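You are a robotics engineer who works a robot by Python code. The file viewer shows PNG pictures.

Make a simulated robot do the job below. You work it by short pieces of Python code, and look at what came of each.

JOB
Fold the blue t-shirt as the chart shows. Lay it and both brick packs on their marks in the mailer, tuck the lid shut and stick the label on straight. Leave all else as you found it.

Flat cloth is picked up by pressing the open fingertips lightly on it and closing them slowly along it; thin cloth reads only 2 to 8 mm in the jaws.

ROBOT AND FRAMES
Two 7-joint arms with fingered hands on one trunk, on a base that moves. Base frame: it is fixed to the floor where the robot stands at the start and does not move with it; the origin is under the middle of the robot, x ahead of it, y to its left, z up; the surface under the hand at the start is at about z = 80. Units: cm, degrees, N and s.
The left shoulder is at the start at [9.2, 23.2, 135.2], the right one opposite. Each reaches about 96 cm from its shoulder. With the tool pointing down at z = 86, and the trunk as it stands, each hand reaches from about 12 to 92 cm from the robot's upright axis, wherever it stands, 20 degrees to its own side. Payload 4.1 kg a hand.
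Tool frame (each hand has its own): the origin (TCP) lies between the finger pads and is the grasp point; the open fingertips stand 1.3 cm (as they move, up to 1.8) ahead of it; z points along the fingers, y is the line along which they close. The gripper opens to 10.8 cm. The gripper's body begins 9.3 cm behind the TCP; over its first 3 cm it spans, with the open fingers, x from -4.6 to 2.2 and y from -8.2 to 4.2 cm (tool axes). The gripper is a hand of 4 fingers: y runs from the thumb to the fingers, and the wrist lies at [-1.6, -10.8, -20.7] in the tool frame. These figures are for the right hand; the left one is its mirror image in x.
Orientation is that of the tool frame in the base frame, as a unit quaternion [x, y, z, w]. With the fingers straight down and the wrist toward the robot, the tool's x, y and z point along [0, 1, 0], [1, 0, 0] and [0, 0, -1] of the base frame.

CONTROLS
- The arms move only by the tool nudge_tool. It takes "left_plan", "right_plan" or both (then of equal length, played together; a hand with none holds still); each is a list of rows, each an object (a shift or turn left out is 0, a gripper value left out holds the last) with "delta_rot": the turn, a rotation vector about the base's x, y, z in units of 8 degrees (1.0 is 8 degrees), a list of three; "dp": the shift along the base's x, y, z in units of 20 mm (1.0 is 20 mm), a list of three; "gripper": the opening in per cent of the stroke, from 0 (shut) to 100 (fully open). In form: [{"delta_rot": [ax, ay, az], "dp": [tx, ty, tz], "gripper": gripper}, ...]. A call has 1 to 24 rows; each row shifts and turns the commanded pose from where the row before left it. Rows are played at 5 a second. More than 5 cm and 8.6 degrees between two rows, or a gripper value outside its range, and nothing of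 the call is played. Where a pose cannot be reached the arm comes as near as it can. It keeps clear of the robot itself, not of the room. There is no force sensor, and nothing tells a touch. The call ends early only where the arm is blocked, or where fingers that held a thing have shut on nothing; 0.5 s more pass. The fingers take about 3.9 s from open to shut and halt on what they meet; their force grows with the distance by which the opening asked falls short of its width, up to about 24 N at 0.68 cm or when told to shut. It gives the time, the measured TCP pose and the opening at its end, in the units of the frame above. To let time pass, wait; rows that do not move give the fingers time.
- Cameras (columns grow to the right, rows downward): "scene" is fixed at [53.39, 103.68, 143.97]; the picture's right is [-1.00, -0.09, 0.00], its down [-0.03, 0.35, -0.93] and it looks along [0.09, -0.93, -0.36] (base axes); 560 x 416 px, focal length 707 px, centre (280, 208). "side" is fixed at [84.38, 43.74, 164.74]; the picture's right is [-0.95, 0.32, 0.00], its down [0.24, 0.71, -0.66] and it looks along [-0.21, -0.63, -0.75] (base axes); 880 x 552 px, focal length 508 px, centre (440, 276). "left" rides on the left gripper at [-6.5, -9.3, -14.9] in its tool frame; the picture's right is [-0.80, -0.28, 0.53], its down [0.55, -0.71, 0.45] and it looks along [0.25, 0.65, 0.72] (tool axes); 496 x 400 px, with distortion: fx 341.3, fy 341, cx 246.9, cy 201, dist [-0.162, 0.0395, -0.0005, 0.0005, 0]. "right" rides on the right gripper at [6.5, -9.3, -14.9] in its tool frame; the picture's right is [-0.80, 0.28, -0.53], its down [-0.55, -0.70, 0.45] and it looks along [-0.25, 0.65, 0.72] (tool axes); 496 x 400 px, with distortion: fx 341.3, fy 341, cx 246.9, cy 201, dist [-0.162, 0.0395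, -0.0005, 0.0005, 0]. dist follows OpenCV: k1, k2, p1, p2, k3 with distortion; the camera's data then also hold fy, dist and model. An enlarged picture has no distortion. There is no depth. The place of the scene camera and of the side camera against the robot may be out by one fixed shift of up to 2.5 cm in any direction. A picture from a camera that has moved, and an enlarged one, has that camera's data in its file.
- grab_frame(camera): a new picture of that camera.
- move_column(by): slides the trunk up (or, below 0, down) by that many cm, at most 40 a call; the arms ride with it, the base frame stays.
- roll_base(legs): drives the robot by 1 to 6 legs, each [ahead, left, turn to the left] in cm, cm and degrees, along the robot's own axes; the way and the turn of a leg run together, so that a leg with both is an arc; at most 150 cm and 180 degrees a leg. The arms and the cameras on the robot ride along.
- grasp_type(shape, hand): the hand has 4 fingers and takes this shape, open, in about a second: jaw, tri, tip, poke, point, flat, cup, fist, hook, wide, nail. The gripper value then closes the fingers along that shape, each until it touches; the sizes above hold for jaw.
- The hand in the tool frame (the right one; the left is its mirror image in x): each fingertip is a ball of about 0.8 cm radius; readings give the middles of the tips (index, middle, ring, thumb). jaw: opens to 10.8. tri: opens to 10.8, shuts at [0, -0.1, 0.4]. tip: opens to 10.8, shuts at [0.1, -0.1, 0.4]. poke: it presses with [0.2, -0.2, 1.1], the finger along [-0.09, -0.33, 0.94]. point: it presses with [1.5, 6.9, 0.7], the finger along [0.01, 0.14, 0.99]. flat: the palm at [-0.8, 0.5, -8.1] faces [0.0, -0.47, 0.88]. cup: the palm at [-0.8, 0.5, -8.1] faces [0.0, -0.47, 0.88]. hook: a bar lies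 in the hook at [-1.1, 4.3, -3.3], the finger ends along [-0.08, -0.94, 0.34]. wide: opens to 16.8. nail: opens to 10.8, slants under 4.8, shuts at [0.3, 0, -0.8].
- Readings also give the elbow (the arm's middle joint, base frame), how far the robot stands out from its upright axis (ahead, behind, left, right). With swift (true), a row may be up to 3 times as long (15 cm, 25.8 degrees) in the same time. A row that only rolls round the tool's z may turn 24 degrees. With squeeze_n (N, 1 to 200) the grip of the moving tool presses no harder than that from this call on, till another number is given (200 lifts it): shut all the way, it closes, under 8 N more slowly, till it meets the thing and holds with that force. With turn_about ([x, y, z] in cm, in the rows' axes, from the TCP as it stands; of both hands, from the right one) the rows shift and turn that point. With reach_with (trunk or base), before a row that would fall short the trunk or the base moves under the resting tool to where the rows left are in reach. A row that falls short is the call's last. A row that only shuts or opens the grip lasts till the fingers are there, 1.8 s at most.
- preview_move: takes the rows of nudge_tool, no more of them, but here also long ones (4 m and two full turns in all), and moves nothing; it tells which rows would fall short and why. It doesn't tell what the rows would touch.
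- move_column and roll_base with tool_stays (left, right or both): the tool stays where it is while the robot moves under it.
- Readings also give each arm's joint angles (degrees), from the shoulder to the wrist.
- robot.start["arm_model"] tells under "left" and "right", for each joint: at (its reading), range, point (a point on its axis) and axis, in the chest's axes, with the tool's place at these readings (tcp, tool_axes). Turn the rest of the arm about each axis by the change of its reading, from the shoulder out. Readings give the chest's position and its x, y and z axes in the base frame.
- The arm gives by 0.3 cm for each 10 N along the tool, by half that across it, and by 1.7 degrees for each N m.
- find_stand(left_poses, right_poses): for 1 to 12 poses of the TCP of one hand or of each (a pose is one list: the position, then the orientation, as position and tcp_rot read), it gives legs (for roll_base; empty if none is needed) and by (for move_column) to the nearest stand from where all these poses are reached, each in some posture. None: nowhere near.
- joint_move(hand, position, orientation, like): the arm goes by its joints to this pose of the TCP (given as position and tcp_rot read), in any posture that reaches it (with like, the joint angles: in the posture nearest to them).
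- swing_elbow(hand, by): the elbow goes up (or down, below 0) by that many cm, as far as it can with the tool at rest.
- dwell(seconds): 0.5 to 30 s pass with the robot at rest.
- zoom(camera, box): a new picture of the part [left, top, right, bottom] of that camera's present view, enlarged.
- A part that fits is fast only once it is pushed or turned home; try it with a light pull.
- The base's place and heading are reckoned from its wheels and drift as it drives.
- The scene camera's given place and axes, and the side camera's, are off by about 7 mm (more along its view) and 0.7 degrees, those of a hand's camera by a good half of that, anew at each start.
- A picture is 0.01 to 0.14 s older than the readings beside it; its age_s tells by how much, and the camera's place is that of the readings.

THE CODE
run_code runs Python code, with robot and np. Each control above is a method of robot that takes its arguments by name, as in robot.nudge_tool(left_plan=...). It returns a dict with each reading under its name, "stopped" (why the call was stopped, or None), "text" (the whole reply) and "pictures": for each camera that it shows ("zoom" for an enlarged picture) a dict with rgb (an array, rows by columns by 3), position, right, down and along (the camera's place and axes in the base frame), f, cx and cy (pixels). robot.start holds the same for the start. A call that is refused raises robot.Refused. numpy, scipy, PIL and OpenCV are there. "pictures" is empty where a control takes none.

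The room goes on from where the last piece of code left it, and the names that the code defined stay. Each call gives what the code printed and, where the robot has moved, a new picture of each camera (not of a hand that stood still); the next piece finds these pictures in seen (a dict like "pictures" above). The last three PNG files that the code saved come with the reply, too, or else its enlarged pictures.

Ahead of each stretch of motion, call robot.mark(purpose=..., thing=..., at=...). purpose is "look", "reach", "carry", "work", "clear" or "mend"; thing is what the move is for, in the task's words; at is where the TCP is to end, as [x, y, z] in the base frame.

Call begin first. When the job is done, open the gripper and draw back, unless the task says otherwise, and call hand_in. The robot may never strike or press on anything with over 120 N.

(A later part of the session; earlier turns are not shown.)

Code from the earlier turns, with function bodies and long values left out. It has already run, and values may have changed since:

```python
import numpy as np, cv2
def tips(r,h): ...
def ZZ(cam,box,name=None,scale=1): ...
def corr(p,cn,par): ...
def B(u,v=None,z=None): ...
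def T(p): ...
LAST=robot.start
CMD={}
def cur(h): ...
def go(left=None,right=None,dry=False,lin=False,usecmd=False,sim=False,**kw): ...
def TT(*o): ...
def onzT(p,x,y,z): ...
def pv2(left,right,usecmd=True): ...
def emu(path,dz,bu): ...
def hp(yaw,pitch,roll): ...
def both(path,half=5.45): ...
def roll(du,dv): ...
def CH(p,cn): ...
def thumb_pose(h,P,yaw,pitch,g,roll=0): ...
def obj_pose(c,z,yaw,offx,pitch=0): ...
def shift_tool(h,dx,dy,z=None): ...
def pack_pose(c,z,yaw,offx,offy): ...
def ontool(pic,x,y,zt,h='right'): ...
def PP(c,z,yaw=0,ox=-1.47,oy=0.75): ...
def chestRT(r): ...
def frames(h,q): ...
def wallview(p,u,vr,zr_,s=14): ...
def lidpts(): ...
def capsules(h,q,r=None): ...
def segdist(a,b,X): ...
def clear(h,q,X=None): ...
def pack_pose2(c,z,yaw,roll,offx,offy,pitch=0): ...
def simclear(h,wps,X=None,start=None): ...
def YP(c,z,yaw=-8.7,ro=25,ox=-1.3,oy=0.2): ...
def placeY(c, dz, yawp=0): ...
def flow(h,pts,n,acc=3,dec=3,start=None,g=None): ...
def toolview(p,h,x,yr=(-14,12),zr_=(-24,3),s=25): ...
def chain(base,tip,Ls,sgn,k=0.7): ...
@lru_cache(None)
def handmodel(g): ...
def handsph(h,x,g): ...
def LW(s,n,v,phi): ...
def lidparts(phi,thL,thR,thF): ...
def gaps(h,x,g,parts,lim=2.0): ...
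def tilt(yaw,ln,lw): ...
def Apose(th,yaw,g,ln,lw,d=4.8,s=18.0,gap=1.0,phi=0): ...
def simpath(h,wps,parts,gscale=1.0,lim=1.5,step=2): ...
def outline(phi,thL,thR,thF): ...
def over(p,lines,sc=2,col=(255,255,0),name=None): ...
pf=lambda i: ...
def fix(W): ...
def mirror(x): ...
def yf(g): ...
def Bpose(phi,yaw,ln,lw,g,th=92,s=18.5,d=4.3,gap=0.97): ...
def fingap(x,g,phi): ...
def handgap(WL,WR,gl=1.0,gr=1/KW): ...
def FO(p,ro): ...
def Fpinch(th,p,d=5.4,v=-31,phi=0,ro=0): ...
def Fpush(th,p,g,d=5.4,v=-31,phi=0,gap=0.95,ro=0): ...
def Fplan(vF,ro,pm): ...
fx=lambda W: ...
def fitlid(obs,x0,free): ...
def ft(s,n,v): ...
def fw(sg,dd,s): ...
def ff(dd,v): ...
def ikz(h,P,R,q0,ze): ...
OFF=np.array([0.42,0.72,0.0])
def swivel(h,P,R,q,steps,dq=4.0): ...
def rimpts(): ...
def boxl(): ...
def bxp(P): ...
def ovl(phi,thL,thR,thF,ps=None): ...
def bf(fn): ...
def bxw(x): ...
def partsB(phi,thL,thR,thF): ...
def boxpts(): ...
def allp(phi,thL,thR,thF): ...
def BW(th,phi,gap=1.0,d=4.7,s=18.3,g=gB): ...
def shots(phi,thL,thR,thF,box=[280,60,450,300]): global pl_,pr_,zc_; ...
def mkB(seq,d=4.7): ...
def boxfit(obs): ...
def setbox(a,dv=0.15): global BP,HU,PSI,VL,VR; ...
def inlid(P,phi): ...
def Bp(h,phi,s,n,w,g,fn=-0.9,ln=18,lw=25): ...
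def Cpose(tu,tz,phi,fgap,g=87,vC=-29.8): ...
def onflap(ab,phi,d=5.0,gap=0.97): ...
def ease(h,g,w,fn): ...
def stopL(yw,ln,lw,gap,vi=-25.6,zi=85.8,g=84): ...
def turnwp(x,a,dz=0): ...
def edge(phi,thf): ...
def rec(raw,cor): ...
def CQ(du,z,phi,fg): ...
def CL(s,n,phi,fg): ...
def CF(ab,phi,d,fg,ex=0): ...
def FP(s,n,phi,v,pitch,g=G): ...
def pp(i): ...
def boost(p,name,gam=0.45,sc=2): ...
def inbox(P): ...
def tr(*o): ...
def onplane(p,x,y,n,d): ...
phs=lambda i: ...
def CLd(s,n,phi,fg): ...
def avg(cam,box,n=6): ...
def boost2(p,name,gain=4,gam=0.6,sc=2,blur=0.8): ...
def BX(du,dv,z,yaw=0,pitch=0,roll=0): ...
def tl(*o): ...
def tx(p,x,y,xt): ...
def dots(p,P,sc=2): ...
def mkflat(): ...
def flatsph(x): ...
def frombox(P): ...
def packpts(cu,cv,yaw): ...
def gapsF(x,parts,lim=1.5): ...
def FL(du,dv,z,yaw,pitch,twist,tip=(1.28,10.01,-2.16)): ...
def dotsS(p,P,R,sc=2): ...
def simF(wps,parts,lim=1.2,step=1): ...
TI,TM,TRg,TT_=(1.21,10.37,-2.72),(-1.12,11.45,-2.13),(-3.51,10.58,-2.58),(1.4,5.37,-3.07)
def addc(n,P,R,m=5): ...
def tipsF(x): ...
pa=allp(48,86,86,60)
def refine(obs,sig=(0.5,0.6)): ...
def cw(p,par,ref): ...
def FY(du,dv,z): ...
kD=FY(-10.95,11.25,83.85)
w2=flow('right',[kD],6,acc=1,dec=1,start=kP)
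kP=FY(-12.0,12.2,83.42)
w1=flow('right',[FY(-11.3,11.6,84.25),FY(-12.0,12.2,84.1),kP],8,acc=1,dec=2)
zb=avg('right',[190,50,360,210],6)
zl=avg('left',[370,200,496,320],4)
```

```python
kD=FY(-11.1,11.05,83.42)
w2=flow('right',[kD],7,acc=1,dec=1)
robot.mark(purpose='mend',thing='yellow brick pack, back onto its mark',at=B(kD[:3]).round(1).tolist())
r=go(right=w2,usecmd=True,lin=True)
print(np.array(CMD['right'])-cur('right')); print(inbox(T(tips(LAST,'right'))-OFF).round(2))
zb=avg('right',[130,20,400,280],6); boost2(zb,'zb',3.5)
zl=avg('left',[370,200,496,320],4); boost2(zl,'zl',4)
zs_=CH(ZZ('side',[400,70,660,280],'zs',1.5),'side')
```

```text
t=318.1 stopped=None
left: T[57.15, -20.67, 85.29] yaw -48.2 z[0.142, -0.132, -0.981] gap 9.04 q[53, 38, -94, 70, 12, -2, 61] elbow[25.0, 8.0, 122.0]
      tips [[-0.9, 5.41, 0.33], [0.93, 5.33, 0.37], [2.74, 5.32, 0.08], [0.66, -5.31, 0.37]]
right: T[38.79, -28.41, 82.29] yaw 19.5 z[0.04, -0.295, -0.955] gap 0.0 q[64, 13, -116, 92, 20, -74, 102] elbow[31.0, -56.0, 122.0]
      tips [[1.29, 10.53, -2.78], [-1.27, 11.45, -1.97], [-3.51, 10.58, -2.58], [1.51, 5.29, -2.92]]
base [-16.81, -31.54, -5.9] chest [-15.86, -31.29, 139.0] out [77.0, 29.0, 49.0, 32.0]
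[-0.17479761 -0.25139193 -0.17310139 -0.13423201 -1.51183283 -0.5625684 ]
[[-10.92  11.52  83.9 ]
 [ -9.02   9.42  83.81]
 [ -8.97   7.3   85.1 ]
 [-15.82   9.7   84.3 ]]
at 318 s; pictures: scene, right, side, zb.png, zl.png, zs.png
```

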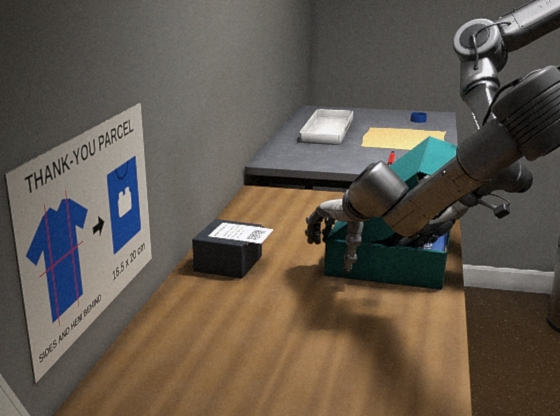

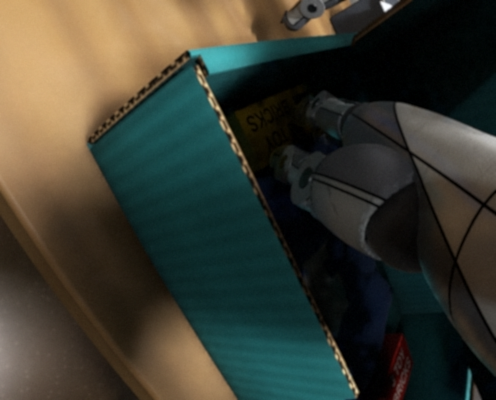

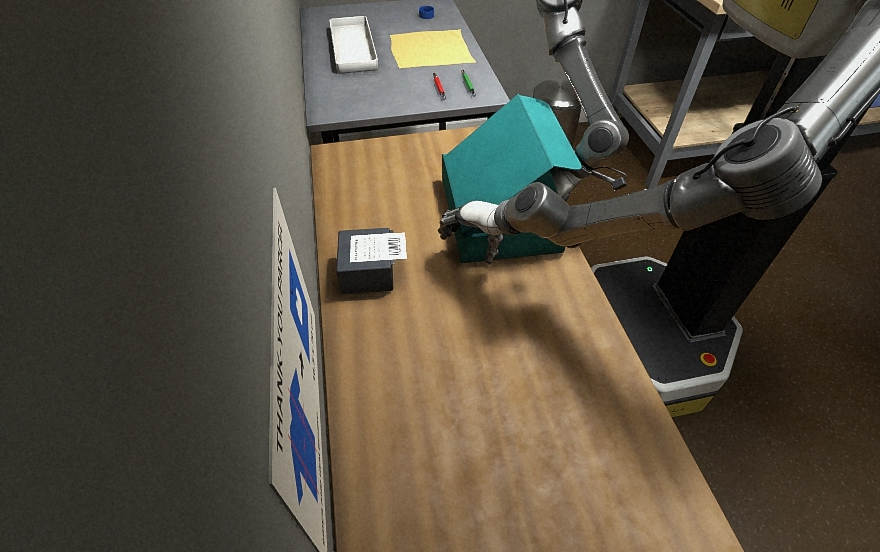

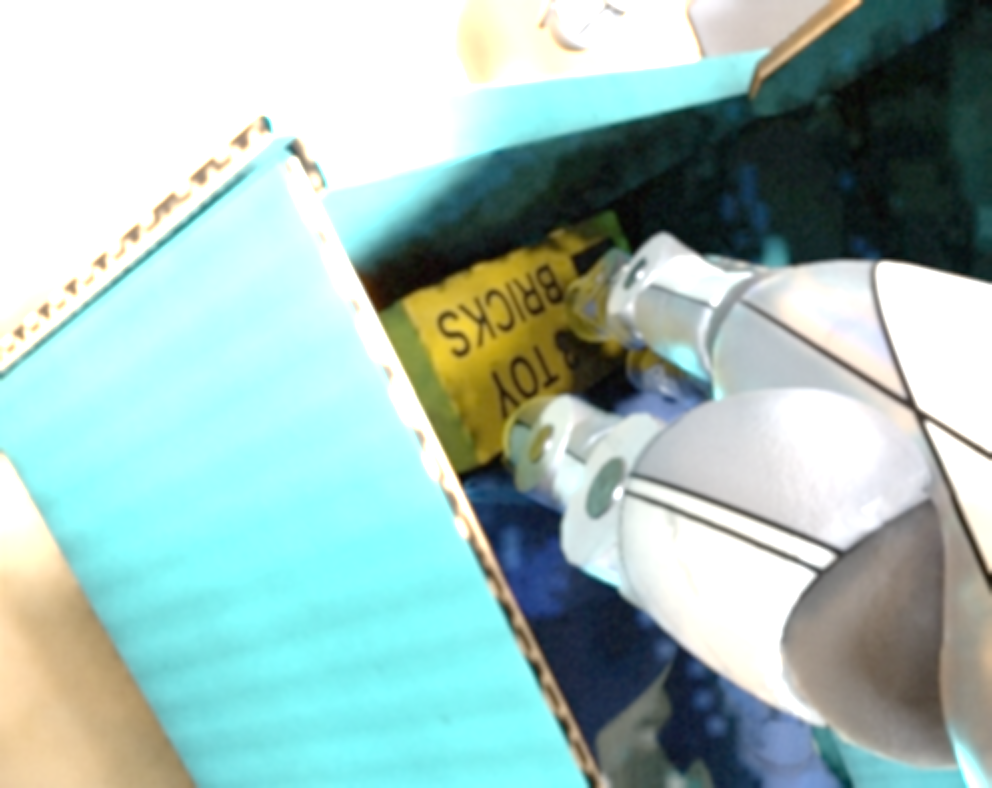

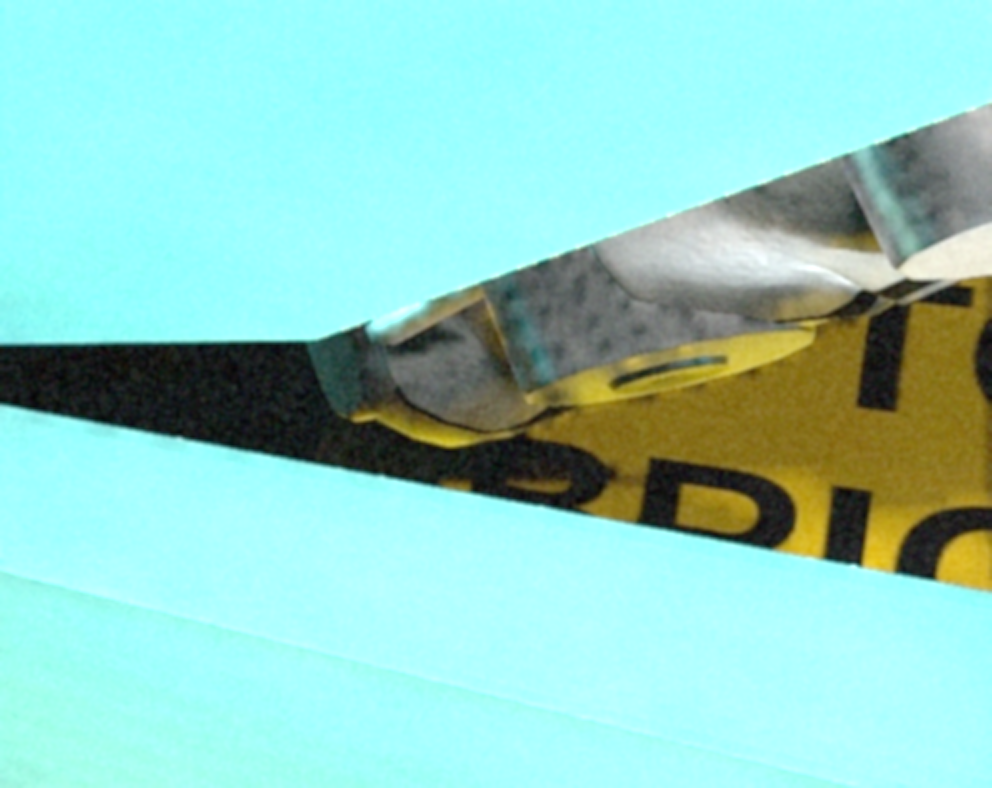

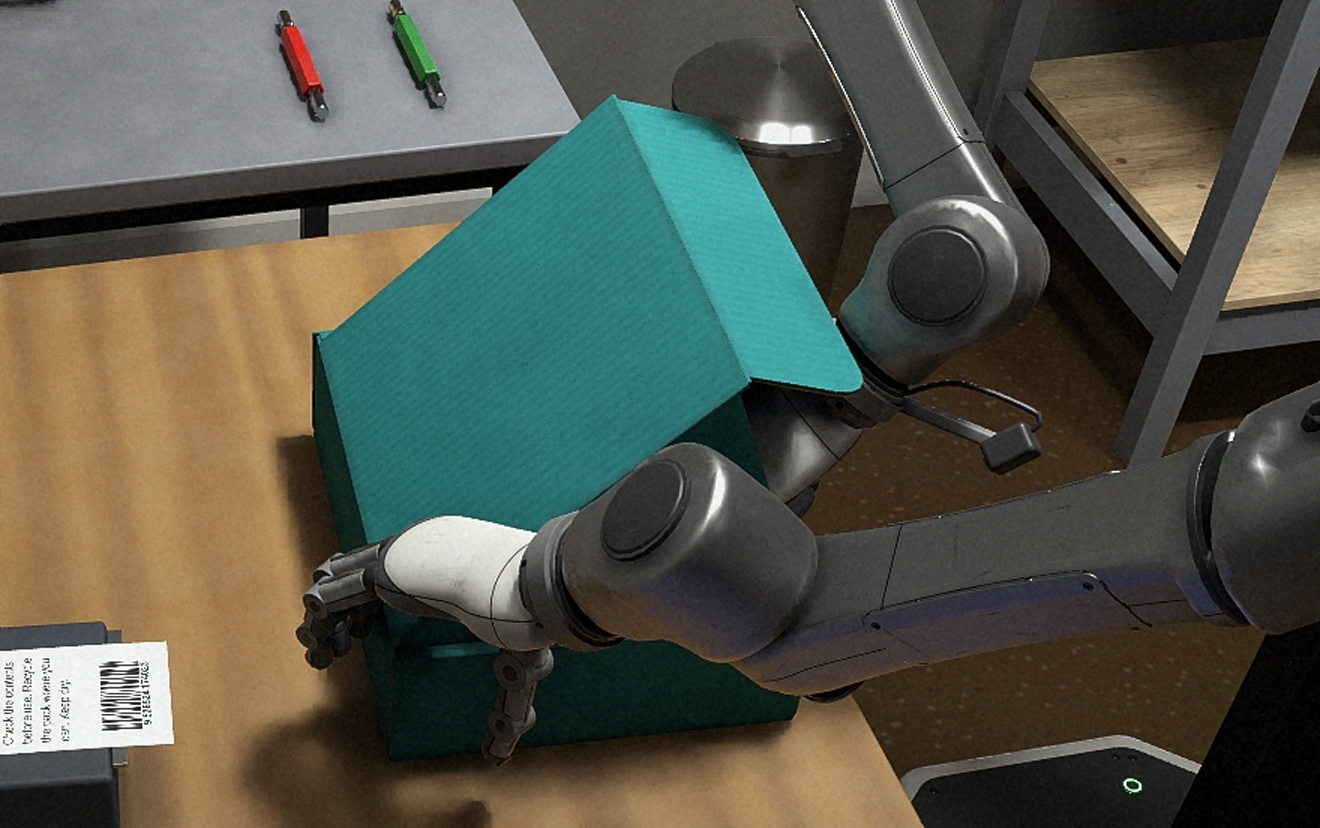

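```python
for nm,x,y in[('rear outer',612,209),('front outer',403,297),('front inner',481,465),('inner',590,385)]: print(nm,onplane(zb,x/2,y/2,[0,0,1],83.42).round(2))
for nm,x,y in[('wall inner',326,190),('wall inner',748,95),('LFt',268,117)]: print(nm,onplane(zb,x/2,y/2,[0,0,1],87.9).round(2))
for nm,x,y in[('T foot',878,411),('R top left',650,458),('I top',848,488)]: print(nm,onplane(zl,x/2,y/2,[0,0,1],83.42).round(2))
zb3=avg('right',[215,80,315,180],10); boost2(zb3,'zb',5)
```

```text
rear outer [-6.05 13.7  83.42]
front outer [-16.33  13.41  83.42]
front inner [-16.34   9.79  83.42]
inner [-11.02   9.95  83.42]
wall inner [-22.77  14.23  87.9 ]
wall inner [-6.65 14.47 87.9 ]
LFt [-23.15  15.12  87.9 ]
T foot [-13.14  11.45  83.42]
R top left [-12.01  12.03  83.42]
I top [-13.06  12.    83.42]
at 318 s; pictures: zb.png
```

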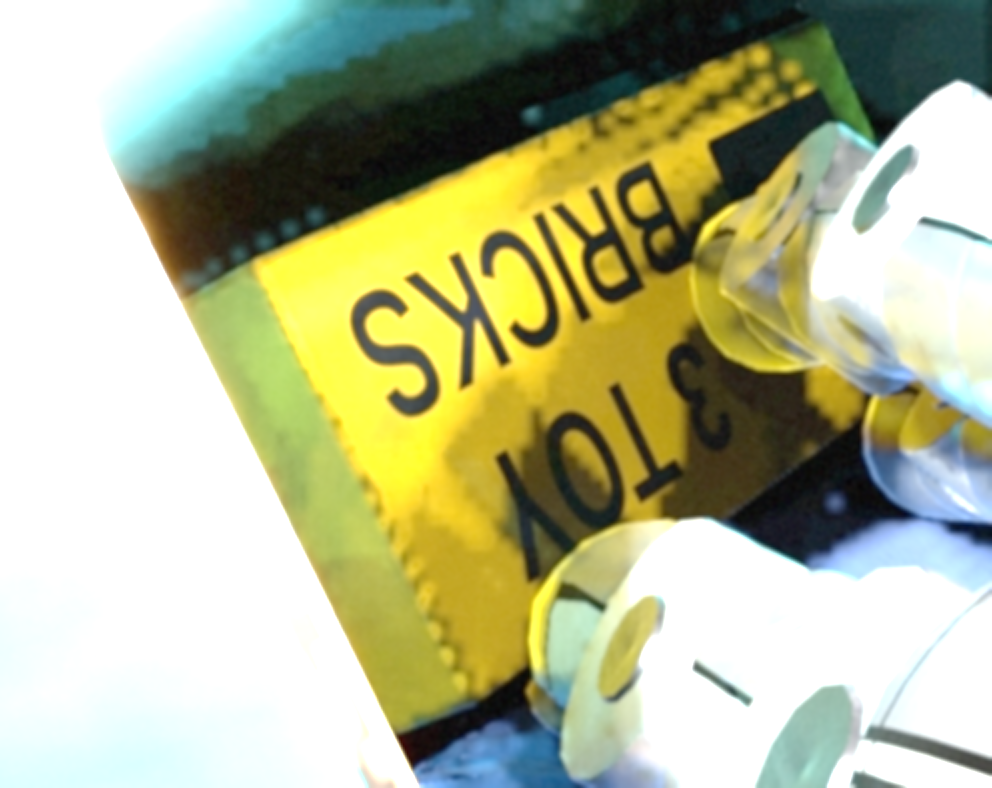

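```python
kD=FL(-10.65,10.3,83.3,6,-3,25,TI)
print(gapsF(kD,pa))
w2=flow('right',[kD],6,acc=1,dec=1)
robot.mark(purpose='mend',thing='yellow brick pack, back onto its mark',at=B(kD[:3]).round(1).tolist())
r=go(right=w2,usecmd=True,lin=True)
print(np.array(CMD['right'])-cur('right')); print(inbox(T(tips(LAST,'right'))-OFF).round(2))
zb=avg('right',[130,20,400,280],6); boost2(zb,'zb',3.5)
zl=avg('left',[370,200,496,320],4); boost2(zl,'zl',4)
```

```text
{'index-yel': -0.9, 'flange-flap': -0.2, 'drum-flap': -0.1, 'thumb-yel': 0.7, 'middle-yel': 0.8, 'thumb-box': 1.3}
t=319.8 stopped=None
left: T[57.14, -20.64, 85.31] yaw -48.2 z[0.142, -0.134, -0.981] gap 9.15 q[53, 38, -94, 70, 12, -2, 61] elbow[25.0, 8.0, 122.0]
      tips [[-0.73, 5.3, 0.6], [0.93, 5.33, 0.37], [2.74, 5.32, 0.08], [0.66, -5.31, 0.37]]
right: T[39.16, -29.09, 82.34] yaw 19.8 z[0.044, -0.294, -0.955] gap 0.0 q[65, 14, -117, 93, 20, -73, 102] elbow[31.0, -57.0, 122.0]
      tips [[1.29, 10.37, -2.72], [-1.2, 11.52, -2.07], [-3.51, 10.58, -2.58], [1.37, 5.31, -3.14]]
base [-16.81, -31.54, -5.9] chest [-15.9, -31.26, 139.02] out [77.0, 29.0, 49.0, 32.0]
[-0.15408014 -0.35058801 -0.25990344 -0.2936168  -2.12758448 -0.40266965]
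[[-10.69  10.84  83.92]
 [ -8.6    8.95  83.96]
 [ -8.58   6.71  85.17]
 [-15.38   9.02  84.61]]
at 320 s; pictures: scene, right, side, zb.png, zl.png
```

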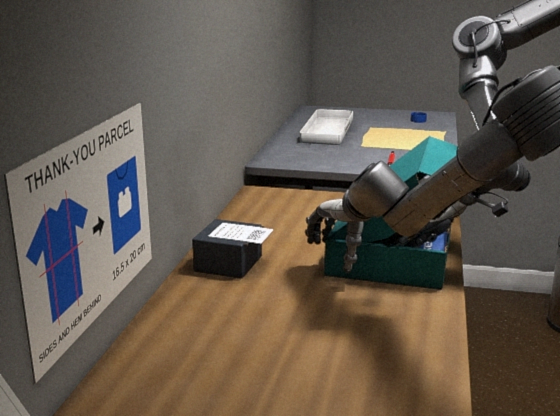

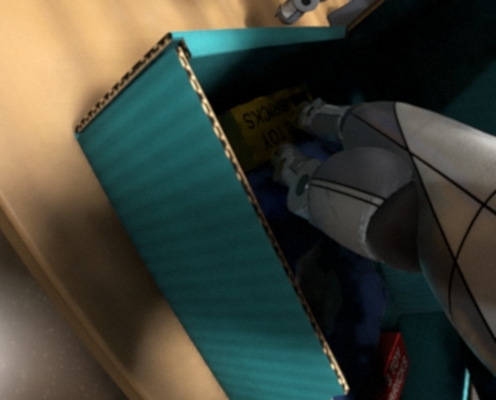

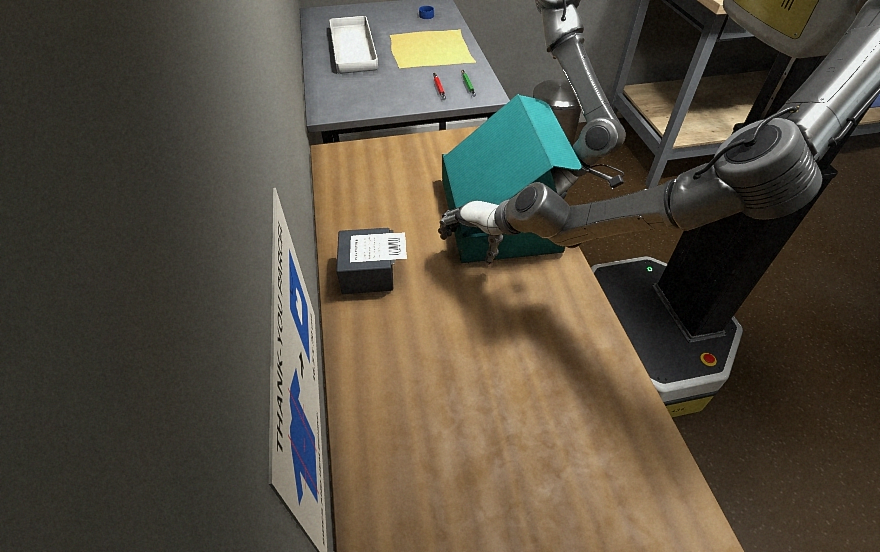

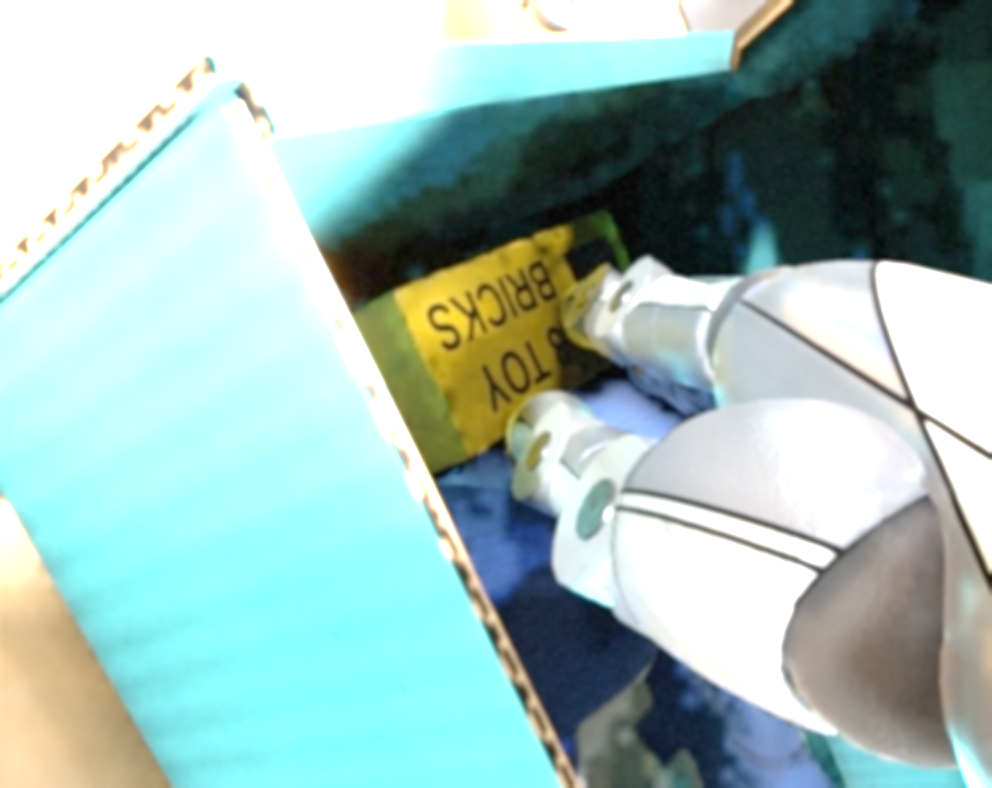

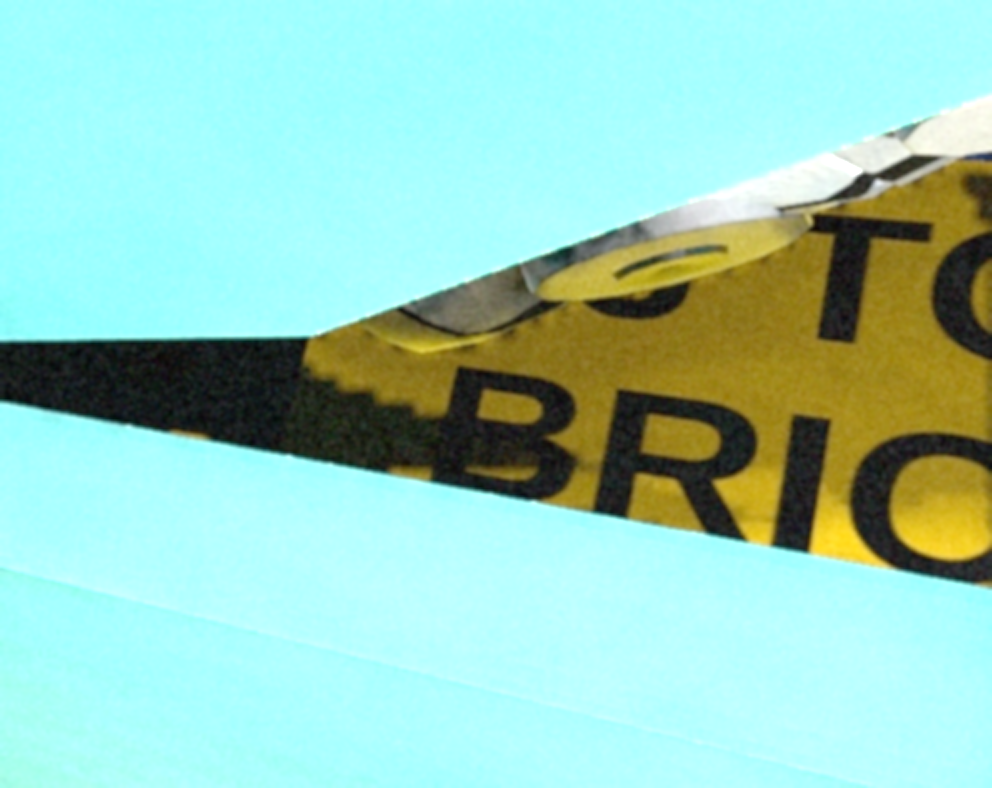

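```python
for nm,x,y in[('rear outer',607,210),('front outer',394,290),('front inner',470,455),('inner',585,385)]: print(nm,onplane(zb,x/2,y/2,[0,0,1],83.42).round(2))
for nm,x,y in[('wall inner',273,137),('wall inner',730,68),('LFt',213,59)]: print(nm,onplane(zb,x/2,y/2,[0,0,1],87.9).round(2))
for nm,x,y in[('T foot',835,341),('R top left',620,391),('I top',807,418),('3 bottom',630,320)]: print(nm,onplane(zl,x/2,y/2,[0,0,1],83.42).round(2))
pa=allp(48,86,86,60); pa['red']=packpts(-13.65,-10.65,-3); pa['yel']=packpts(-11.7,10.9,2)
su,sv=np.meshgrid(np.arange(-22.5,-3,0.4),np.arange(-8,8.1,0.4)); pa['shirt']=frombox(np.c_[su.ravel(),sv.ravel(),np.full(su.size,83.6)])
def FR(du,dv,z,pt=-2.5,tw=-13,yw=0): return FL(du,dv,z,yw,pt,tw,TM)
for a in[(-10.6,-9.7,84.0),(-10.6,-9.7,83.5),(-8.4,-9.9,83.5)]:
    x=FR(*a); print(tipsF(x),gapsF(x,pa))
kR=FR(-10.6,-9.7,83.5)
w1=flow('right',[FL(-11.3,10.2,85.0,6,-2.5,24,TI),FL(-13.4,7.5,87.3,5,-1.5,18,TI),FL(-13.6,-2,87.6,2,-1.5,0,TI),FR(-11.6,-9.2,86.2),FR(-10.7,-9.7,84.7),kR],24,acc=2,dec=4)
simF(w1,pa,step=2)
go(right=w1,usecmd=True,lin=True,dry=True)
```

```text
rear outer [-5.76 13.21 83.42]
front outer [-16.03  13.01  83.42]
front inner [-16.04   9.47  83.42]
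inner [-10.69   9.44  83.42]
wall inner [-22.79  14.29  87.9 ]
wall inner [-6.45 14.67 87.9 ]
LFt [-23.14  15.18  87.9 ]
T foot [-12.88  11.01  83.42]
R top left [-11.78  11.6   83.42]
I top [-12.81  11.58  83.42]
3 bottom [-11.75  11.06  83.42]
[[-11.28, -7.37, 85.01], [-10.6, -9.7, 84.0], [-11.82, -11.97, 84.11], [-16.17, -6.48, 85.67]] {'middle-red': -0.2, 'ring-red': -0.1, 'index-shirt': 0.5, 'middle-shirt': 0.8, 'thumb-shirt': 0.9, 'ring-box': 1.4, 'thumb-box': 1.4, 'index-red': 1.4}
[[-11.28, -7.37, 84.51], [-10.6, -9.7, 83.5], [-11.82, -11.97, 83.61], [-16.17, -6.48, 85.17]] {'middle-red': -0.7, 'ring-red': -0.6, 'index-shirt': -0.0, 'thumb-shirt': 0.4, 'middle-shirt': 0.8, 'thumb-box': 1.1, 'index-red': 1.1, 'ring-box': 1.4}
[[-9.08, -7.57, 84.51], [-8.4, -9.9, 83.5], [-9.62, -12.17, 83.61], [-13.97, -6.68, 85.17]] {'middle-red': -0.6, 'ring-red': -0.6, 'index-shirt': -0.0, 'drum-flap': 0.2, 'flange-flap': 0.3, 'thumb-shirt': 0.4, 'index-red': 1.0, 'middle-shirt': 1.0, 'ring-box': 1.2}
   1 [-11.12, 10.26, 84.65] [65, 15, -116, 95, 23, -74, 102] fore 5.6 {'flange-flap': -0.3, 'middle-shirt': 0.2, 'index-yel': 0.4, 'drum-flap': 0.6, 'middle-yel': 0.6, 'thumb-shirt': 0.7, 'thumb-yel': 0.9}
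   3 [-12.7, 8.91, 86.66] [65, 18, -115, 101, 20, -79, 107] fore 7.6 {'flange-flap': 0.5, 'palm-flap': 0.8}
   5 [-13.48, 6.87, 87.36] [63, 21, -114, 105, 18, -81, 111] fore 8.5 {'palm-flap': 1.1}
   7 [-13.67, 4.57, 87.49] [61, 24, -114, 107, 15, -81, 115] fore 8.8 {}
   9 [-13.74, 2.12, 87.57] [59, 27, -113, 109, 12, -81, 119] fore 9.0 {}
   11 [-13.71, -0.26, 87.6] [57, 30, -113, 111, 10, -80, 122] fore 9.3 {}
   13 [-13.57, -2.3, 87.6] [55, 32, -112, 112, 7, -79, 126] fore 9.6 {}
   15 [-13.32, -3.86, 87.54] [53, 34, -111, 112, 6, -78, 129] fore 9.8 {}
   17 [-12.98, -5.29, 87.44] [52, 36, -109, 112, 5, -77, 132] fore 9.8 {}
   19 [-12.05, -7.04, 87.0] [51, 38, -108, 112, 4, -74, 134] fore 9.3 {}
   21 [-11.33, -7.37, 85.32] [50, 37, -108, 108, 3, -71, 134] fore 8.5 {'middle-red': 0.1, 'ring-red': 0.2, 'index-shirt': 0.8, 'middle-shirt': 0.9, 'thumb-shirt': 1.2}
   23 [-11.28, -7.37, 84.51] [49, 37, -108, 107, 3, -71, 135] fore 8.4 {'middle-red': -0.7, 'ring-red': -0.6, 'index-shirt': -0.0, 'thumb-shirt': 0.4, 'middle-shirt': 0.8, 'thumb-box': 1.1, 'index-red': 1.1}
right 24 rows, max step 1.34 cm 2.5 deg
PREVIEW: every row is in reach
right fingertips at the last pose, as now bent (base frame): [[41.0, -47.4, 84.4], [41.2, -49.9, 83.5], [39.6, -51.8, 83.6], [36.3, -45.5, 85.2]]
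at 320 s; pictures: scene, side
```

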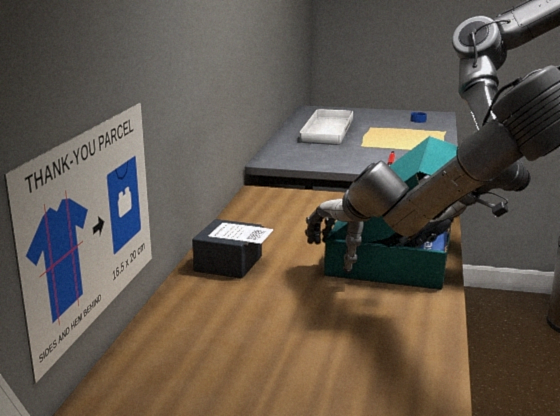

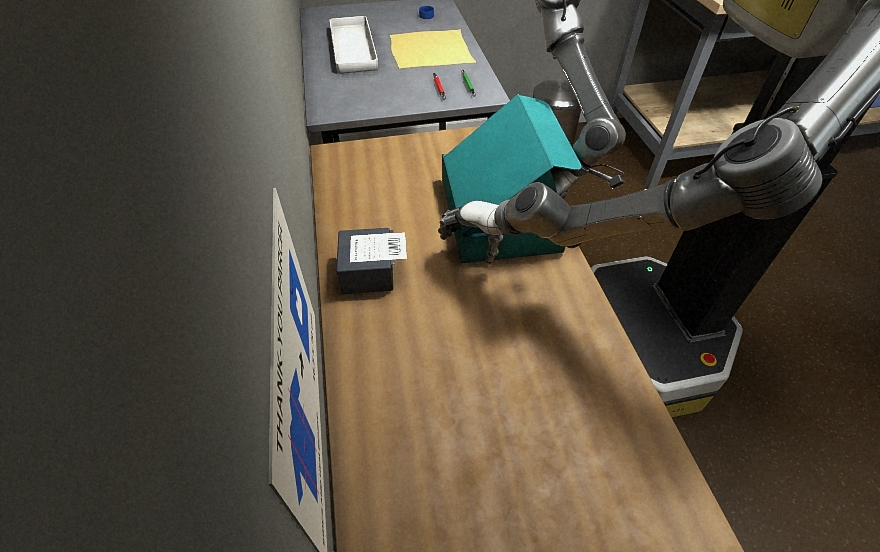

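```python
kH=FR(-10.9,-9.65,85.1)
w1=flow('right',[FL(-10.7,10.35,84.5,6,-2.7,25,TI),FL(-13.4,7.5,87.3,5,-1.5,18,TI),FL(-13.6,-2,87.6,2,-1.5,0,TI),FR(-12.0,-9.0,86.5),kH],20,acc=3,dec=3)
robot.mark(purpose='mend',thing='red brick pack, back onto its mark',at=B(kR[:3]).round(1).tolist())
r=go(right=w1,usecmd=True,lin=True)
print(np.array(CMD['right'])-cur('right')); print(inbox(T(tips(LAST,'right'))-OFF).round(2))
zb=avg('right',[0,0,496,400],6); boost2(zb,'zb',3)
zl=avg('left',[370,200,496,320],4); boost2(zl,'zl',4)
za=avg('scene',[395,205,450,255]); boost2(za,'za',3)
```

```text
t=325.0 stopped=None
left: T[57.17, -20.72, 85.29] yaw -48.2 z[0.142, -0.132, -0.981] gap 9.1 q[53, 38, -94, 70, 12, -2, 61] elbow[25.0, 8.0, 122.0]
      tips [[-0.94, 5.32, 0.47], [0.93, 5.33, 0.37], [2.74, 5.32, 0.08], [0.66, -5.31, 0.37]]
right: T[35.99, -40.14, 83.82] yaw -12.4 z[-0.015, 0.164, -0.986] gap 0.0 q[50, 37, -108, 110, 3, -74, 134] elbow[25.0, -73.0, 120.0]
      tips [[1.18, 10.41, -2.61], [-1.2, 11.52, -2.07], [-3.51, 10.58, -2.58], [1.36, 5.27, -2.97]]
base [-16.81, -31.54, -5.9] chest [-15.82, -31.42, 138.93] out [77.0, 29.0, 49.0, 49.0]
[-0.14044175 -0.0317098  -0.00042732 -0.02465579 -0.31168798  0.16776908]
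[[-11.42  -7.29  86.05]
 [-10.71  -9.69  85.09]
 [-11.99 -11.88  85.28]
 [-16.46  -6.39  86.7 ]]
at 325 s; pictures: scene, right, side, zb.png, zl.png, za.png
```

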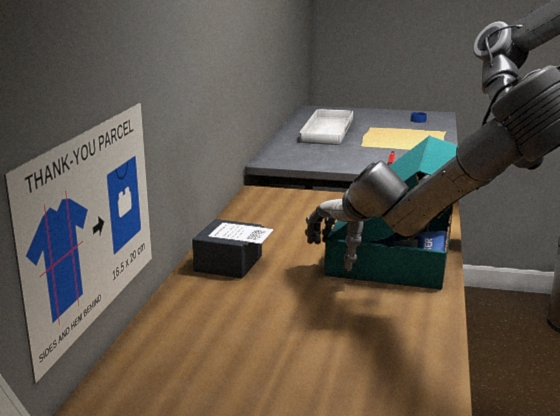

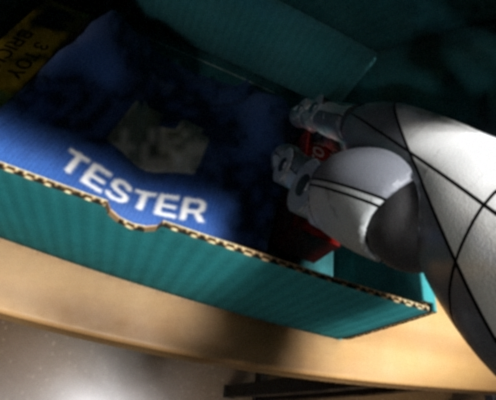

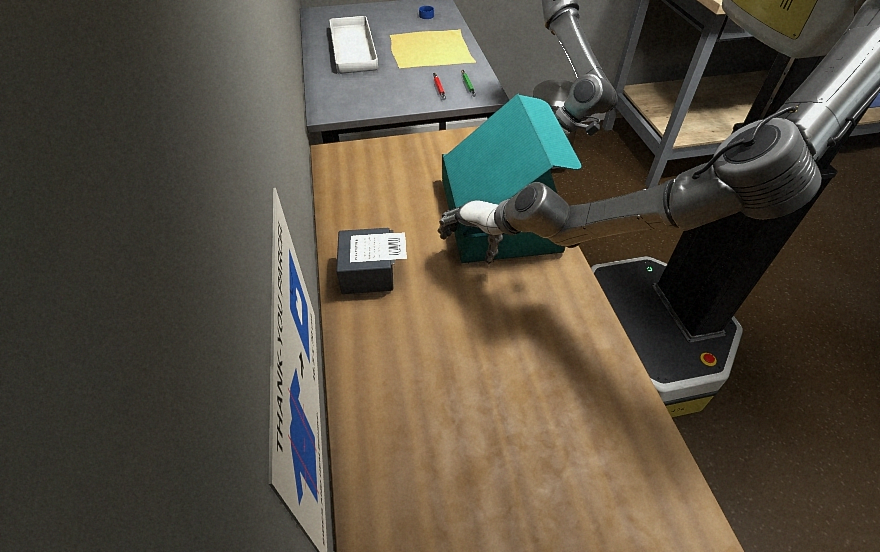

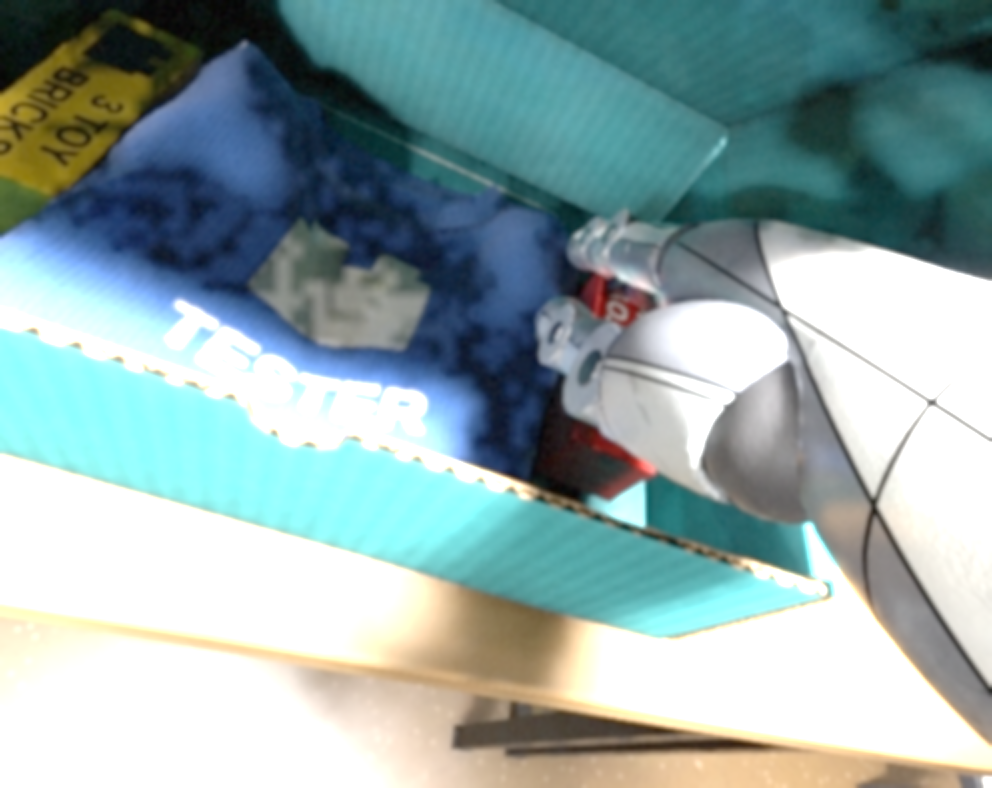

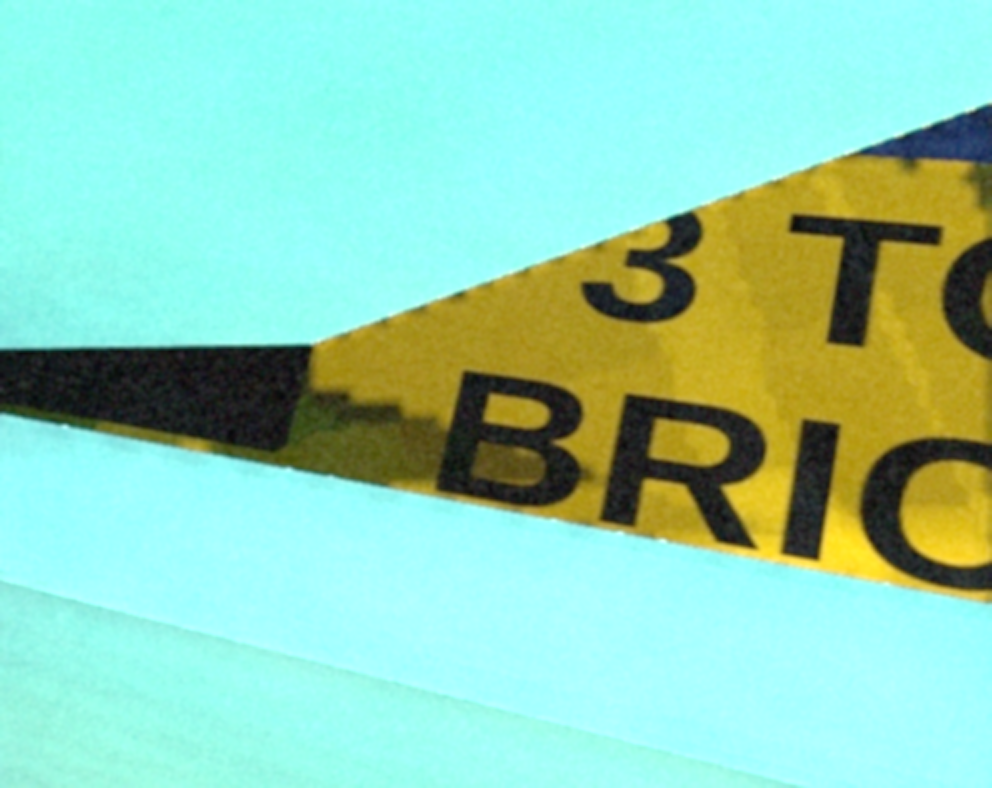

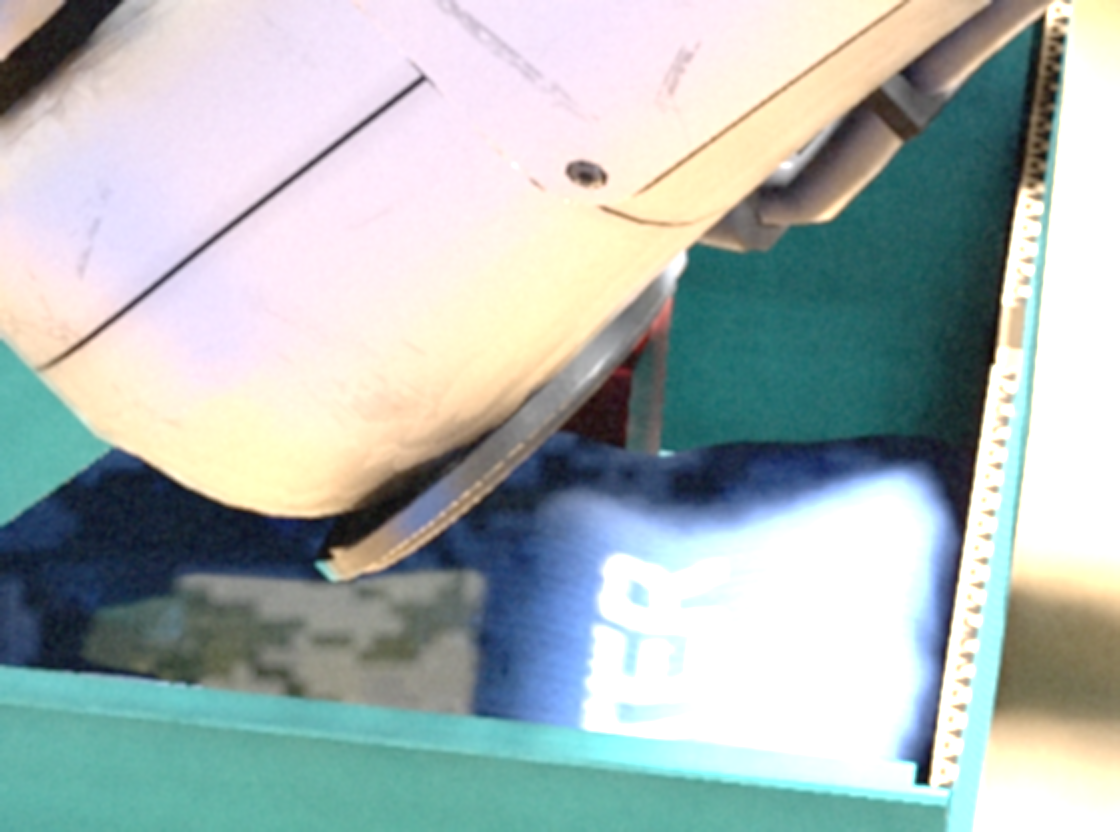

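```python
ob=[(zb,828/2,592/2,(-23.45,-15.03,87.9)),(zb,665/2,635/2,(-23.42,-15.0,79.9)),(zb,292/2,417/2,(-23.25,-0.1,87.9)),(zb,727/2,130/2,(-0.15,-14.0,87.7))]
par,e=refine(ob[:3]); print(par.round(2),e); zb2=corr(zb,0,par)
print('red',[onplane(zb2,x/2,y/2,[0,0,1],83.42).round(2)[:2].tolist() for x,y in[(572,433),(655,470),(590,275)]],'foot',[onplane(zb2,x/2,y/2,[0,0,1],80.27).round(2)[:2].tolist() for x,y in[(607,497),(645,490),(645,525)]])
print('yellow',[onplane(zb2,x/2,y/2,[0,0,1],83.42).round(2)[:2].tolist() for x,y in[(107,8),(203,48),(52,197)]])
print('mark line',[onplane(zb2,x/2,y/2,[0,0,1],80.27).round(2)[:2].tolist() for x,y in[(335,108),(500,188)]])
kR=FR(-10.8,-9.7,83.42); kD=FR(-8.55,-9.95,83.35)
w1=flow('right',[kR],5,acc=1,dec=2)+flow('right',[kD],9,acc=1,dec=1,start=kR)
r=go(right=w1,usecmd=True,lin=True)
print(np.array(CMD['right'])-cur('right')); print(inbox(T(tips(LAST,'right'))-OFF).round(2))
zb=avg('right',[0,0,496,400],6); boost2(zb,'zb',3)
za=avg('scene',[395,205,450,255]); boost2(za,'za',2)
```

```text
[ 0.29 -0.01  0.01 -0.84 -0.92  1.82] 0.18268256853154627
red [[-18.18, -8.9], [-18.54, -12.42], [-9.68, -9.09]] foot [[-18.5, -12.2], [-17.59, -14.03], [-19.21, -14.04]]
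yellow [[-5.89, 13.26], [-5.77, 9.53], [-16.14, 9.79]]
mark line [[-1.4, 4.79], [-2.05, -4.71]]
t=328.3 stopped=None
left: T[57.14, -20.74, 85.33] yaw -48.2 z[0.142, -0.134, -0.981] gap 9.21 q[53, 38, -94, 70, 12, -2, 61] elbow[25.0, 8.0, 122.0]
      tips [[-0.81, 5.38, 0.52], [0.93, 5.33, 0.37], [2.74, 5.32, 0.08], [0.66, -5.31, 0.37]]
right: T[38.31, -40.56, 82.31] yaw -12.5 z[0.015, 0.162, -0.987] gap 0.0 q[50, 36, -108, 105, 2, -70, 134] elbow[25.0, -73.0, 119.0]
      tips [[1.18, 10.41, -2.61], [-1.06, 11.43, -2.05], [-3.54, 10.47, -2.46], [1.36, 5.27, -2.97]]
base [-16.81, -31.54, -5.9] chest [-15.96, -31.39, 138.99] out [77.0, 29.0, 49.0, 48.0]
[-0.13652081 -0.06357386 -0.24042732 -0.15716824 -2.01723061 -0.05122624]
[[ -9.15  -7.58  84.86]
 [ -8.49  -9.83  83.92]
 [ -9.82 -12.16  83.95]
 [-14.2   -6.67  85.35]]
at 328 s; pictures: scene, right, side, zb.png, za.png
```

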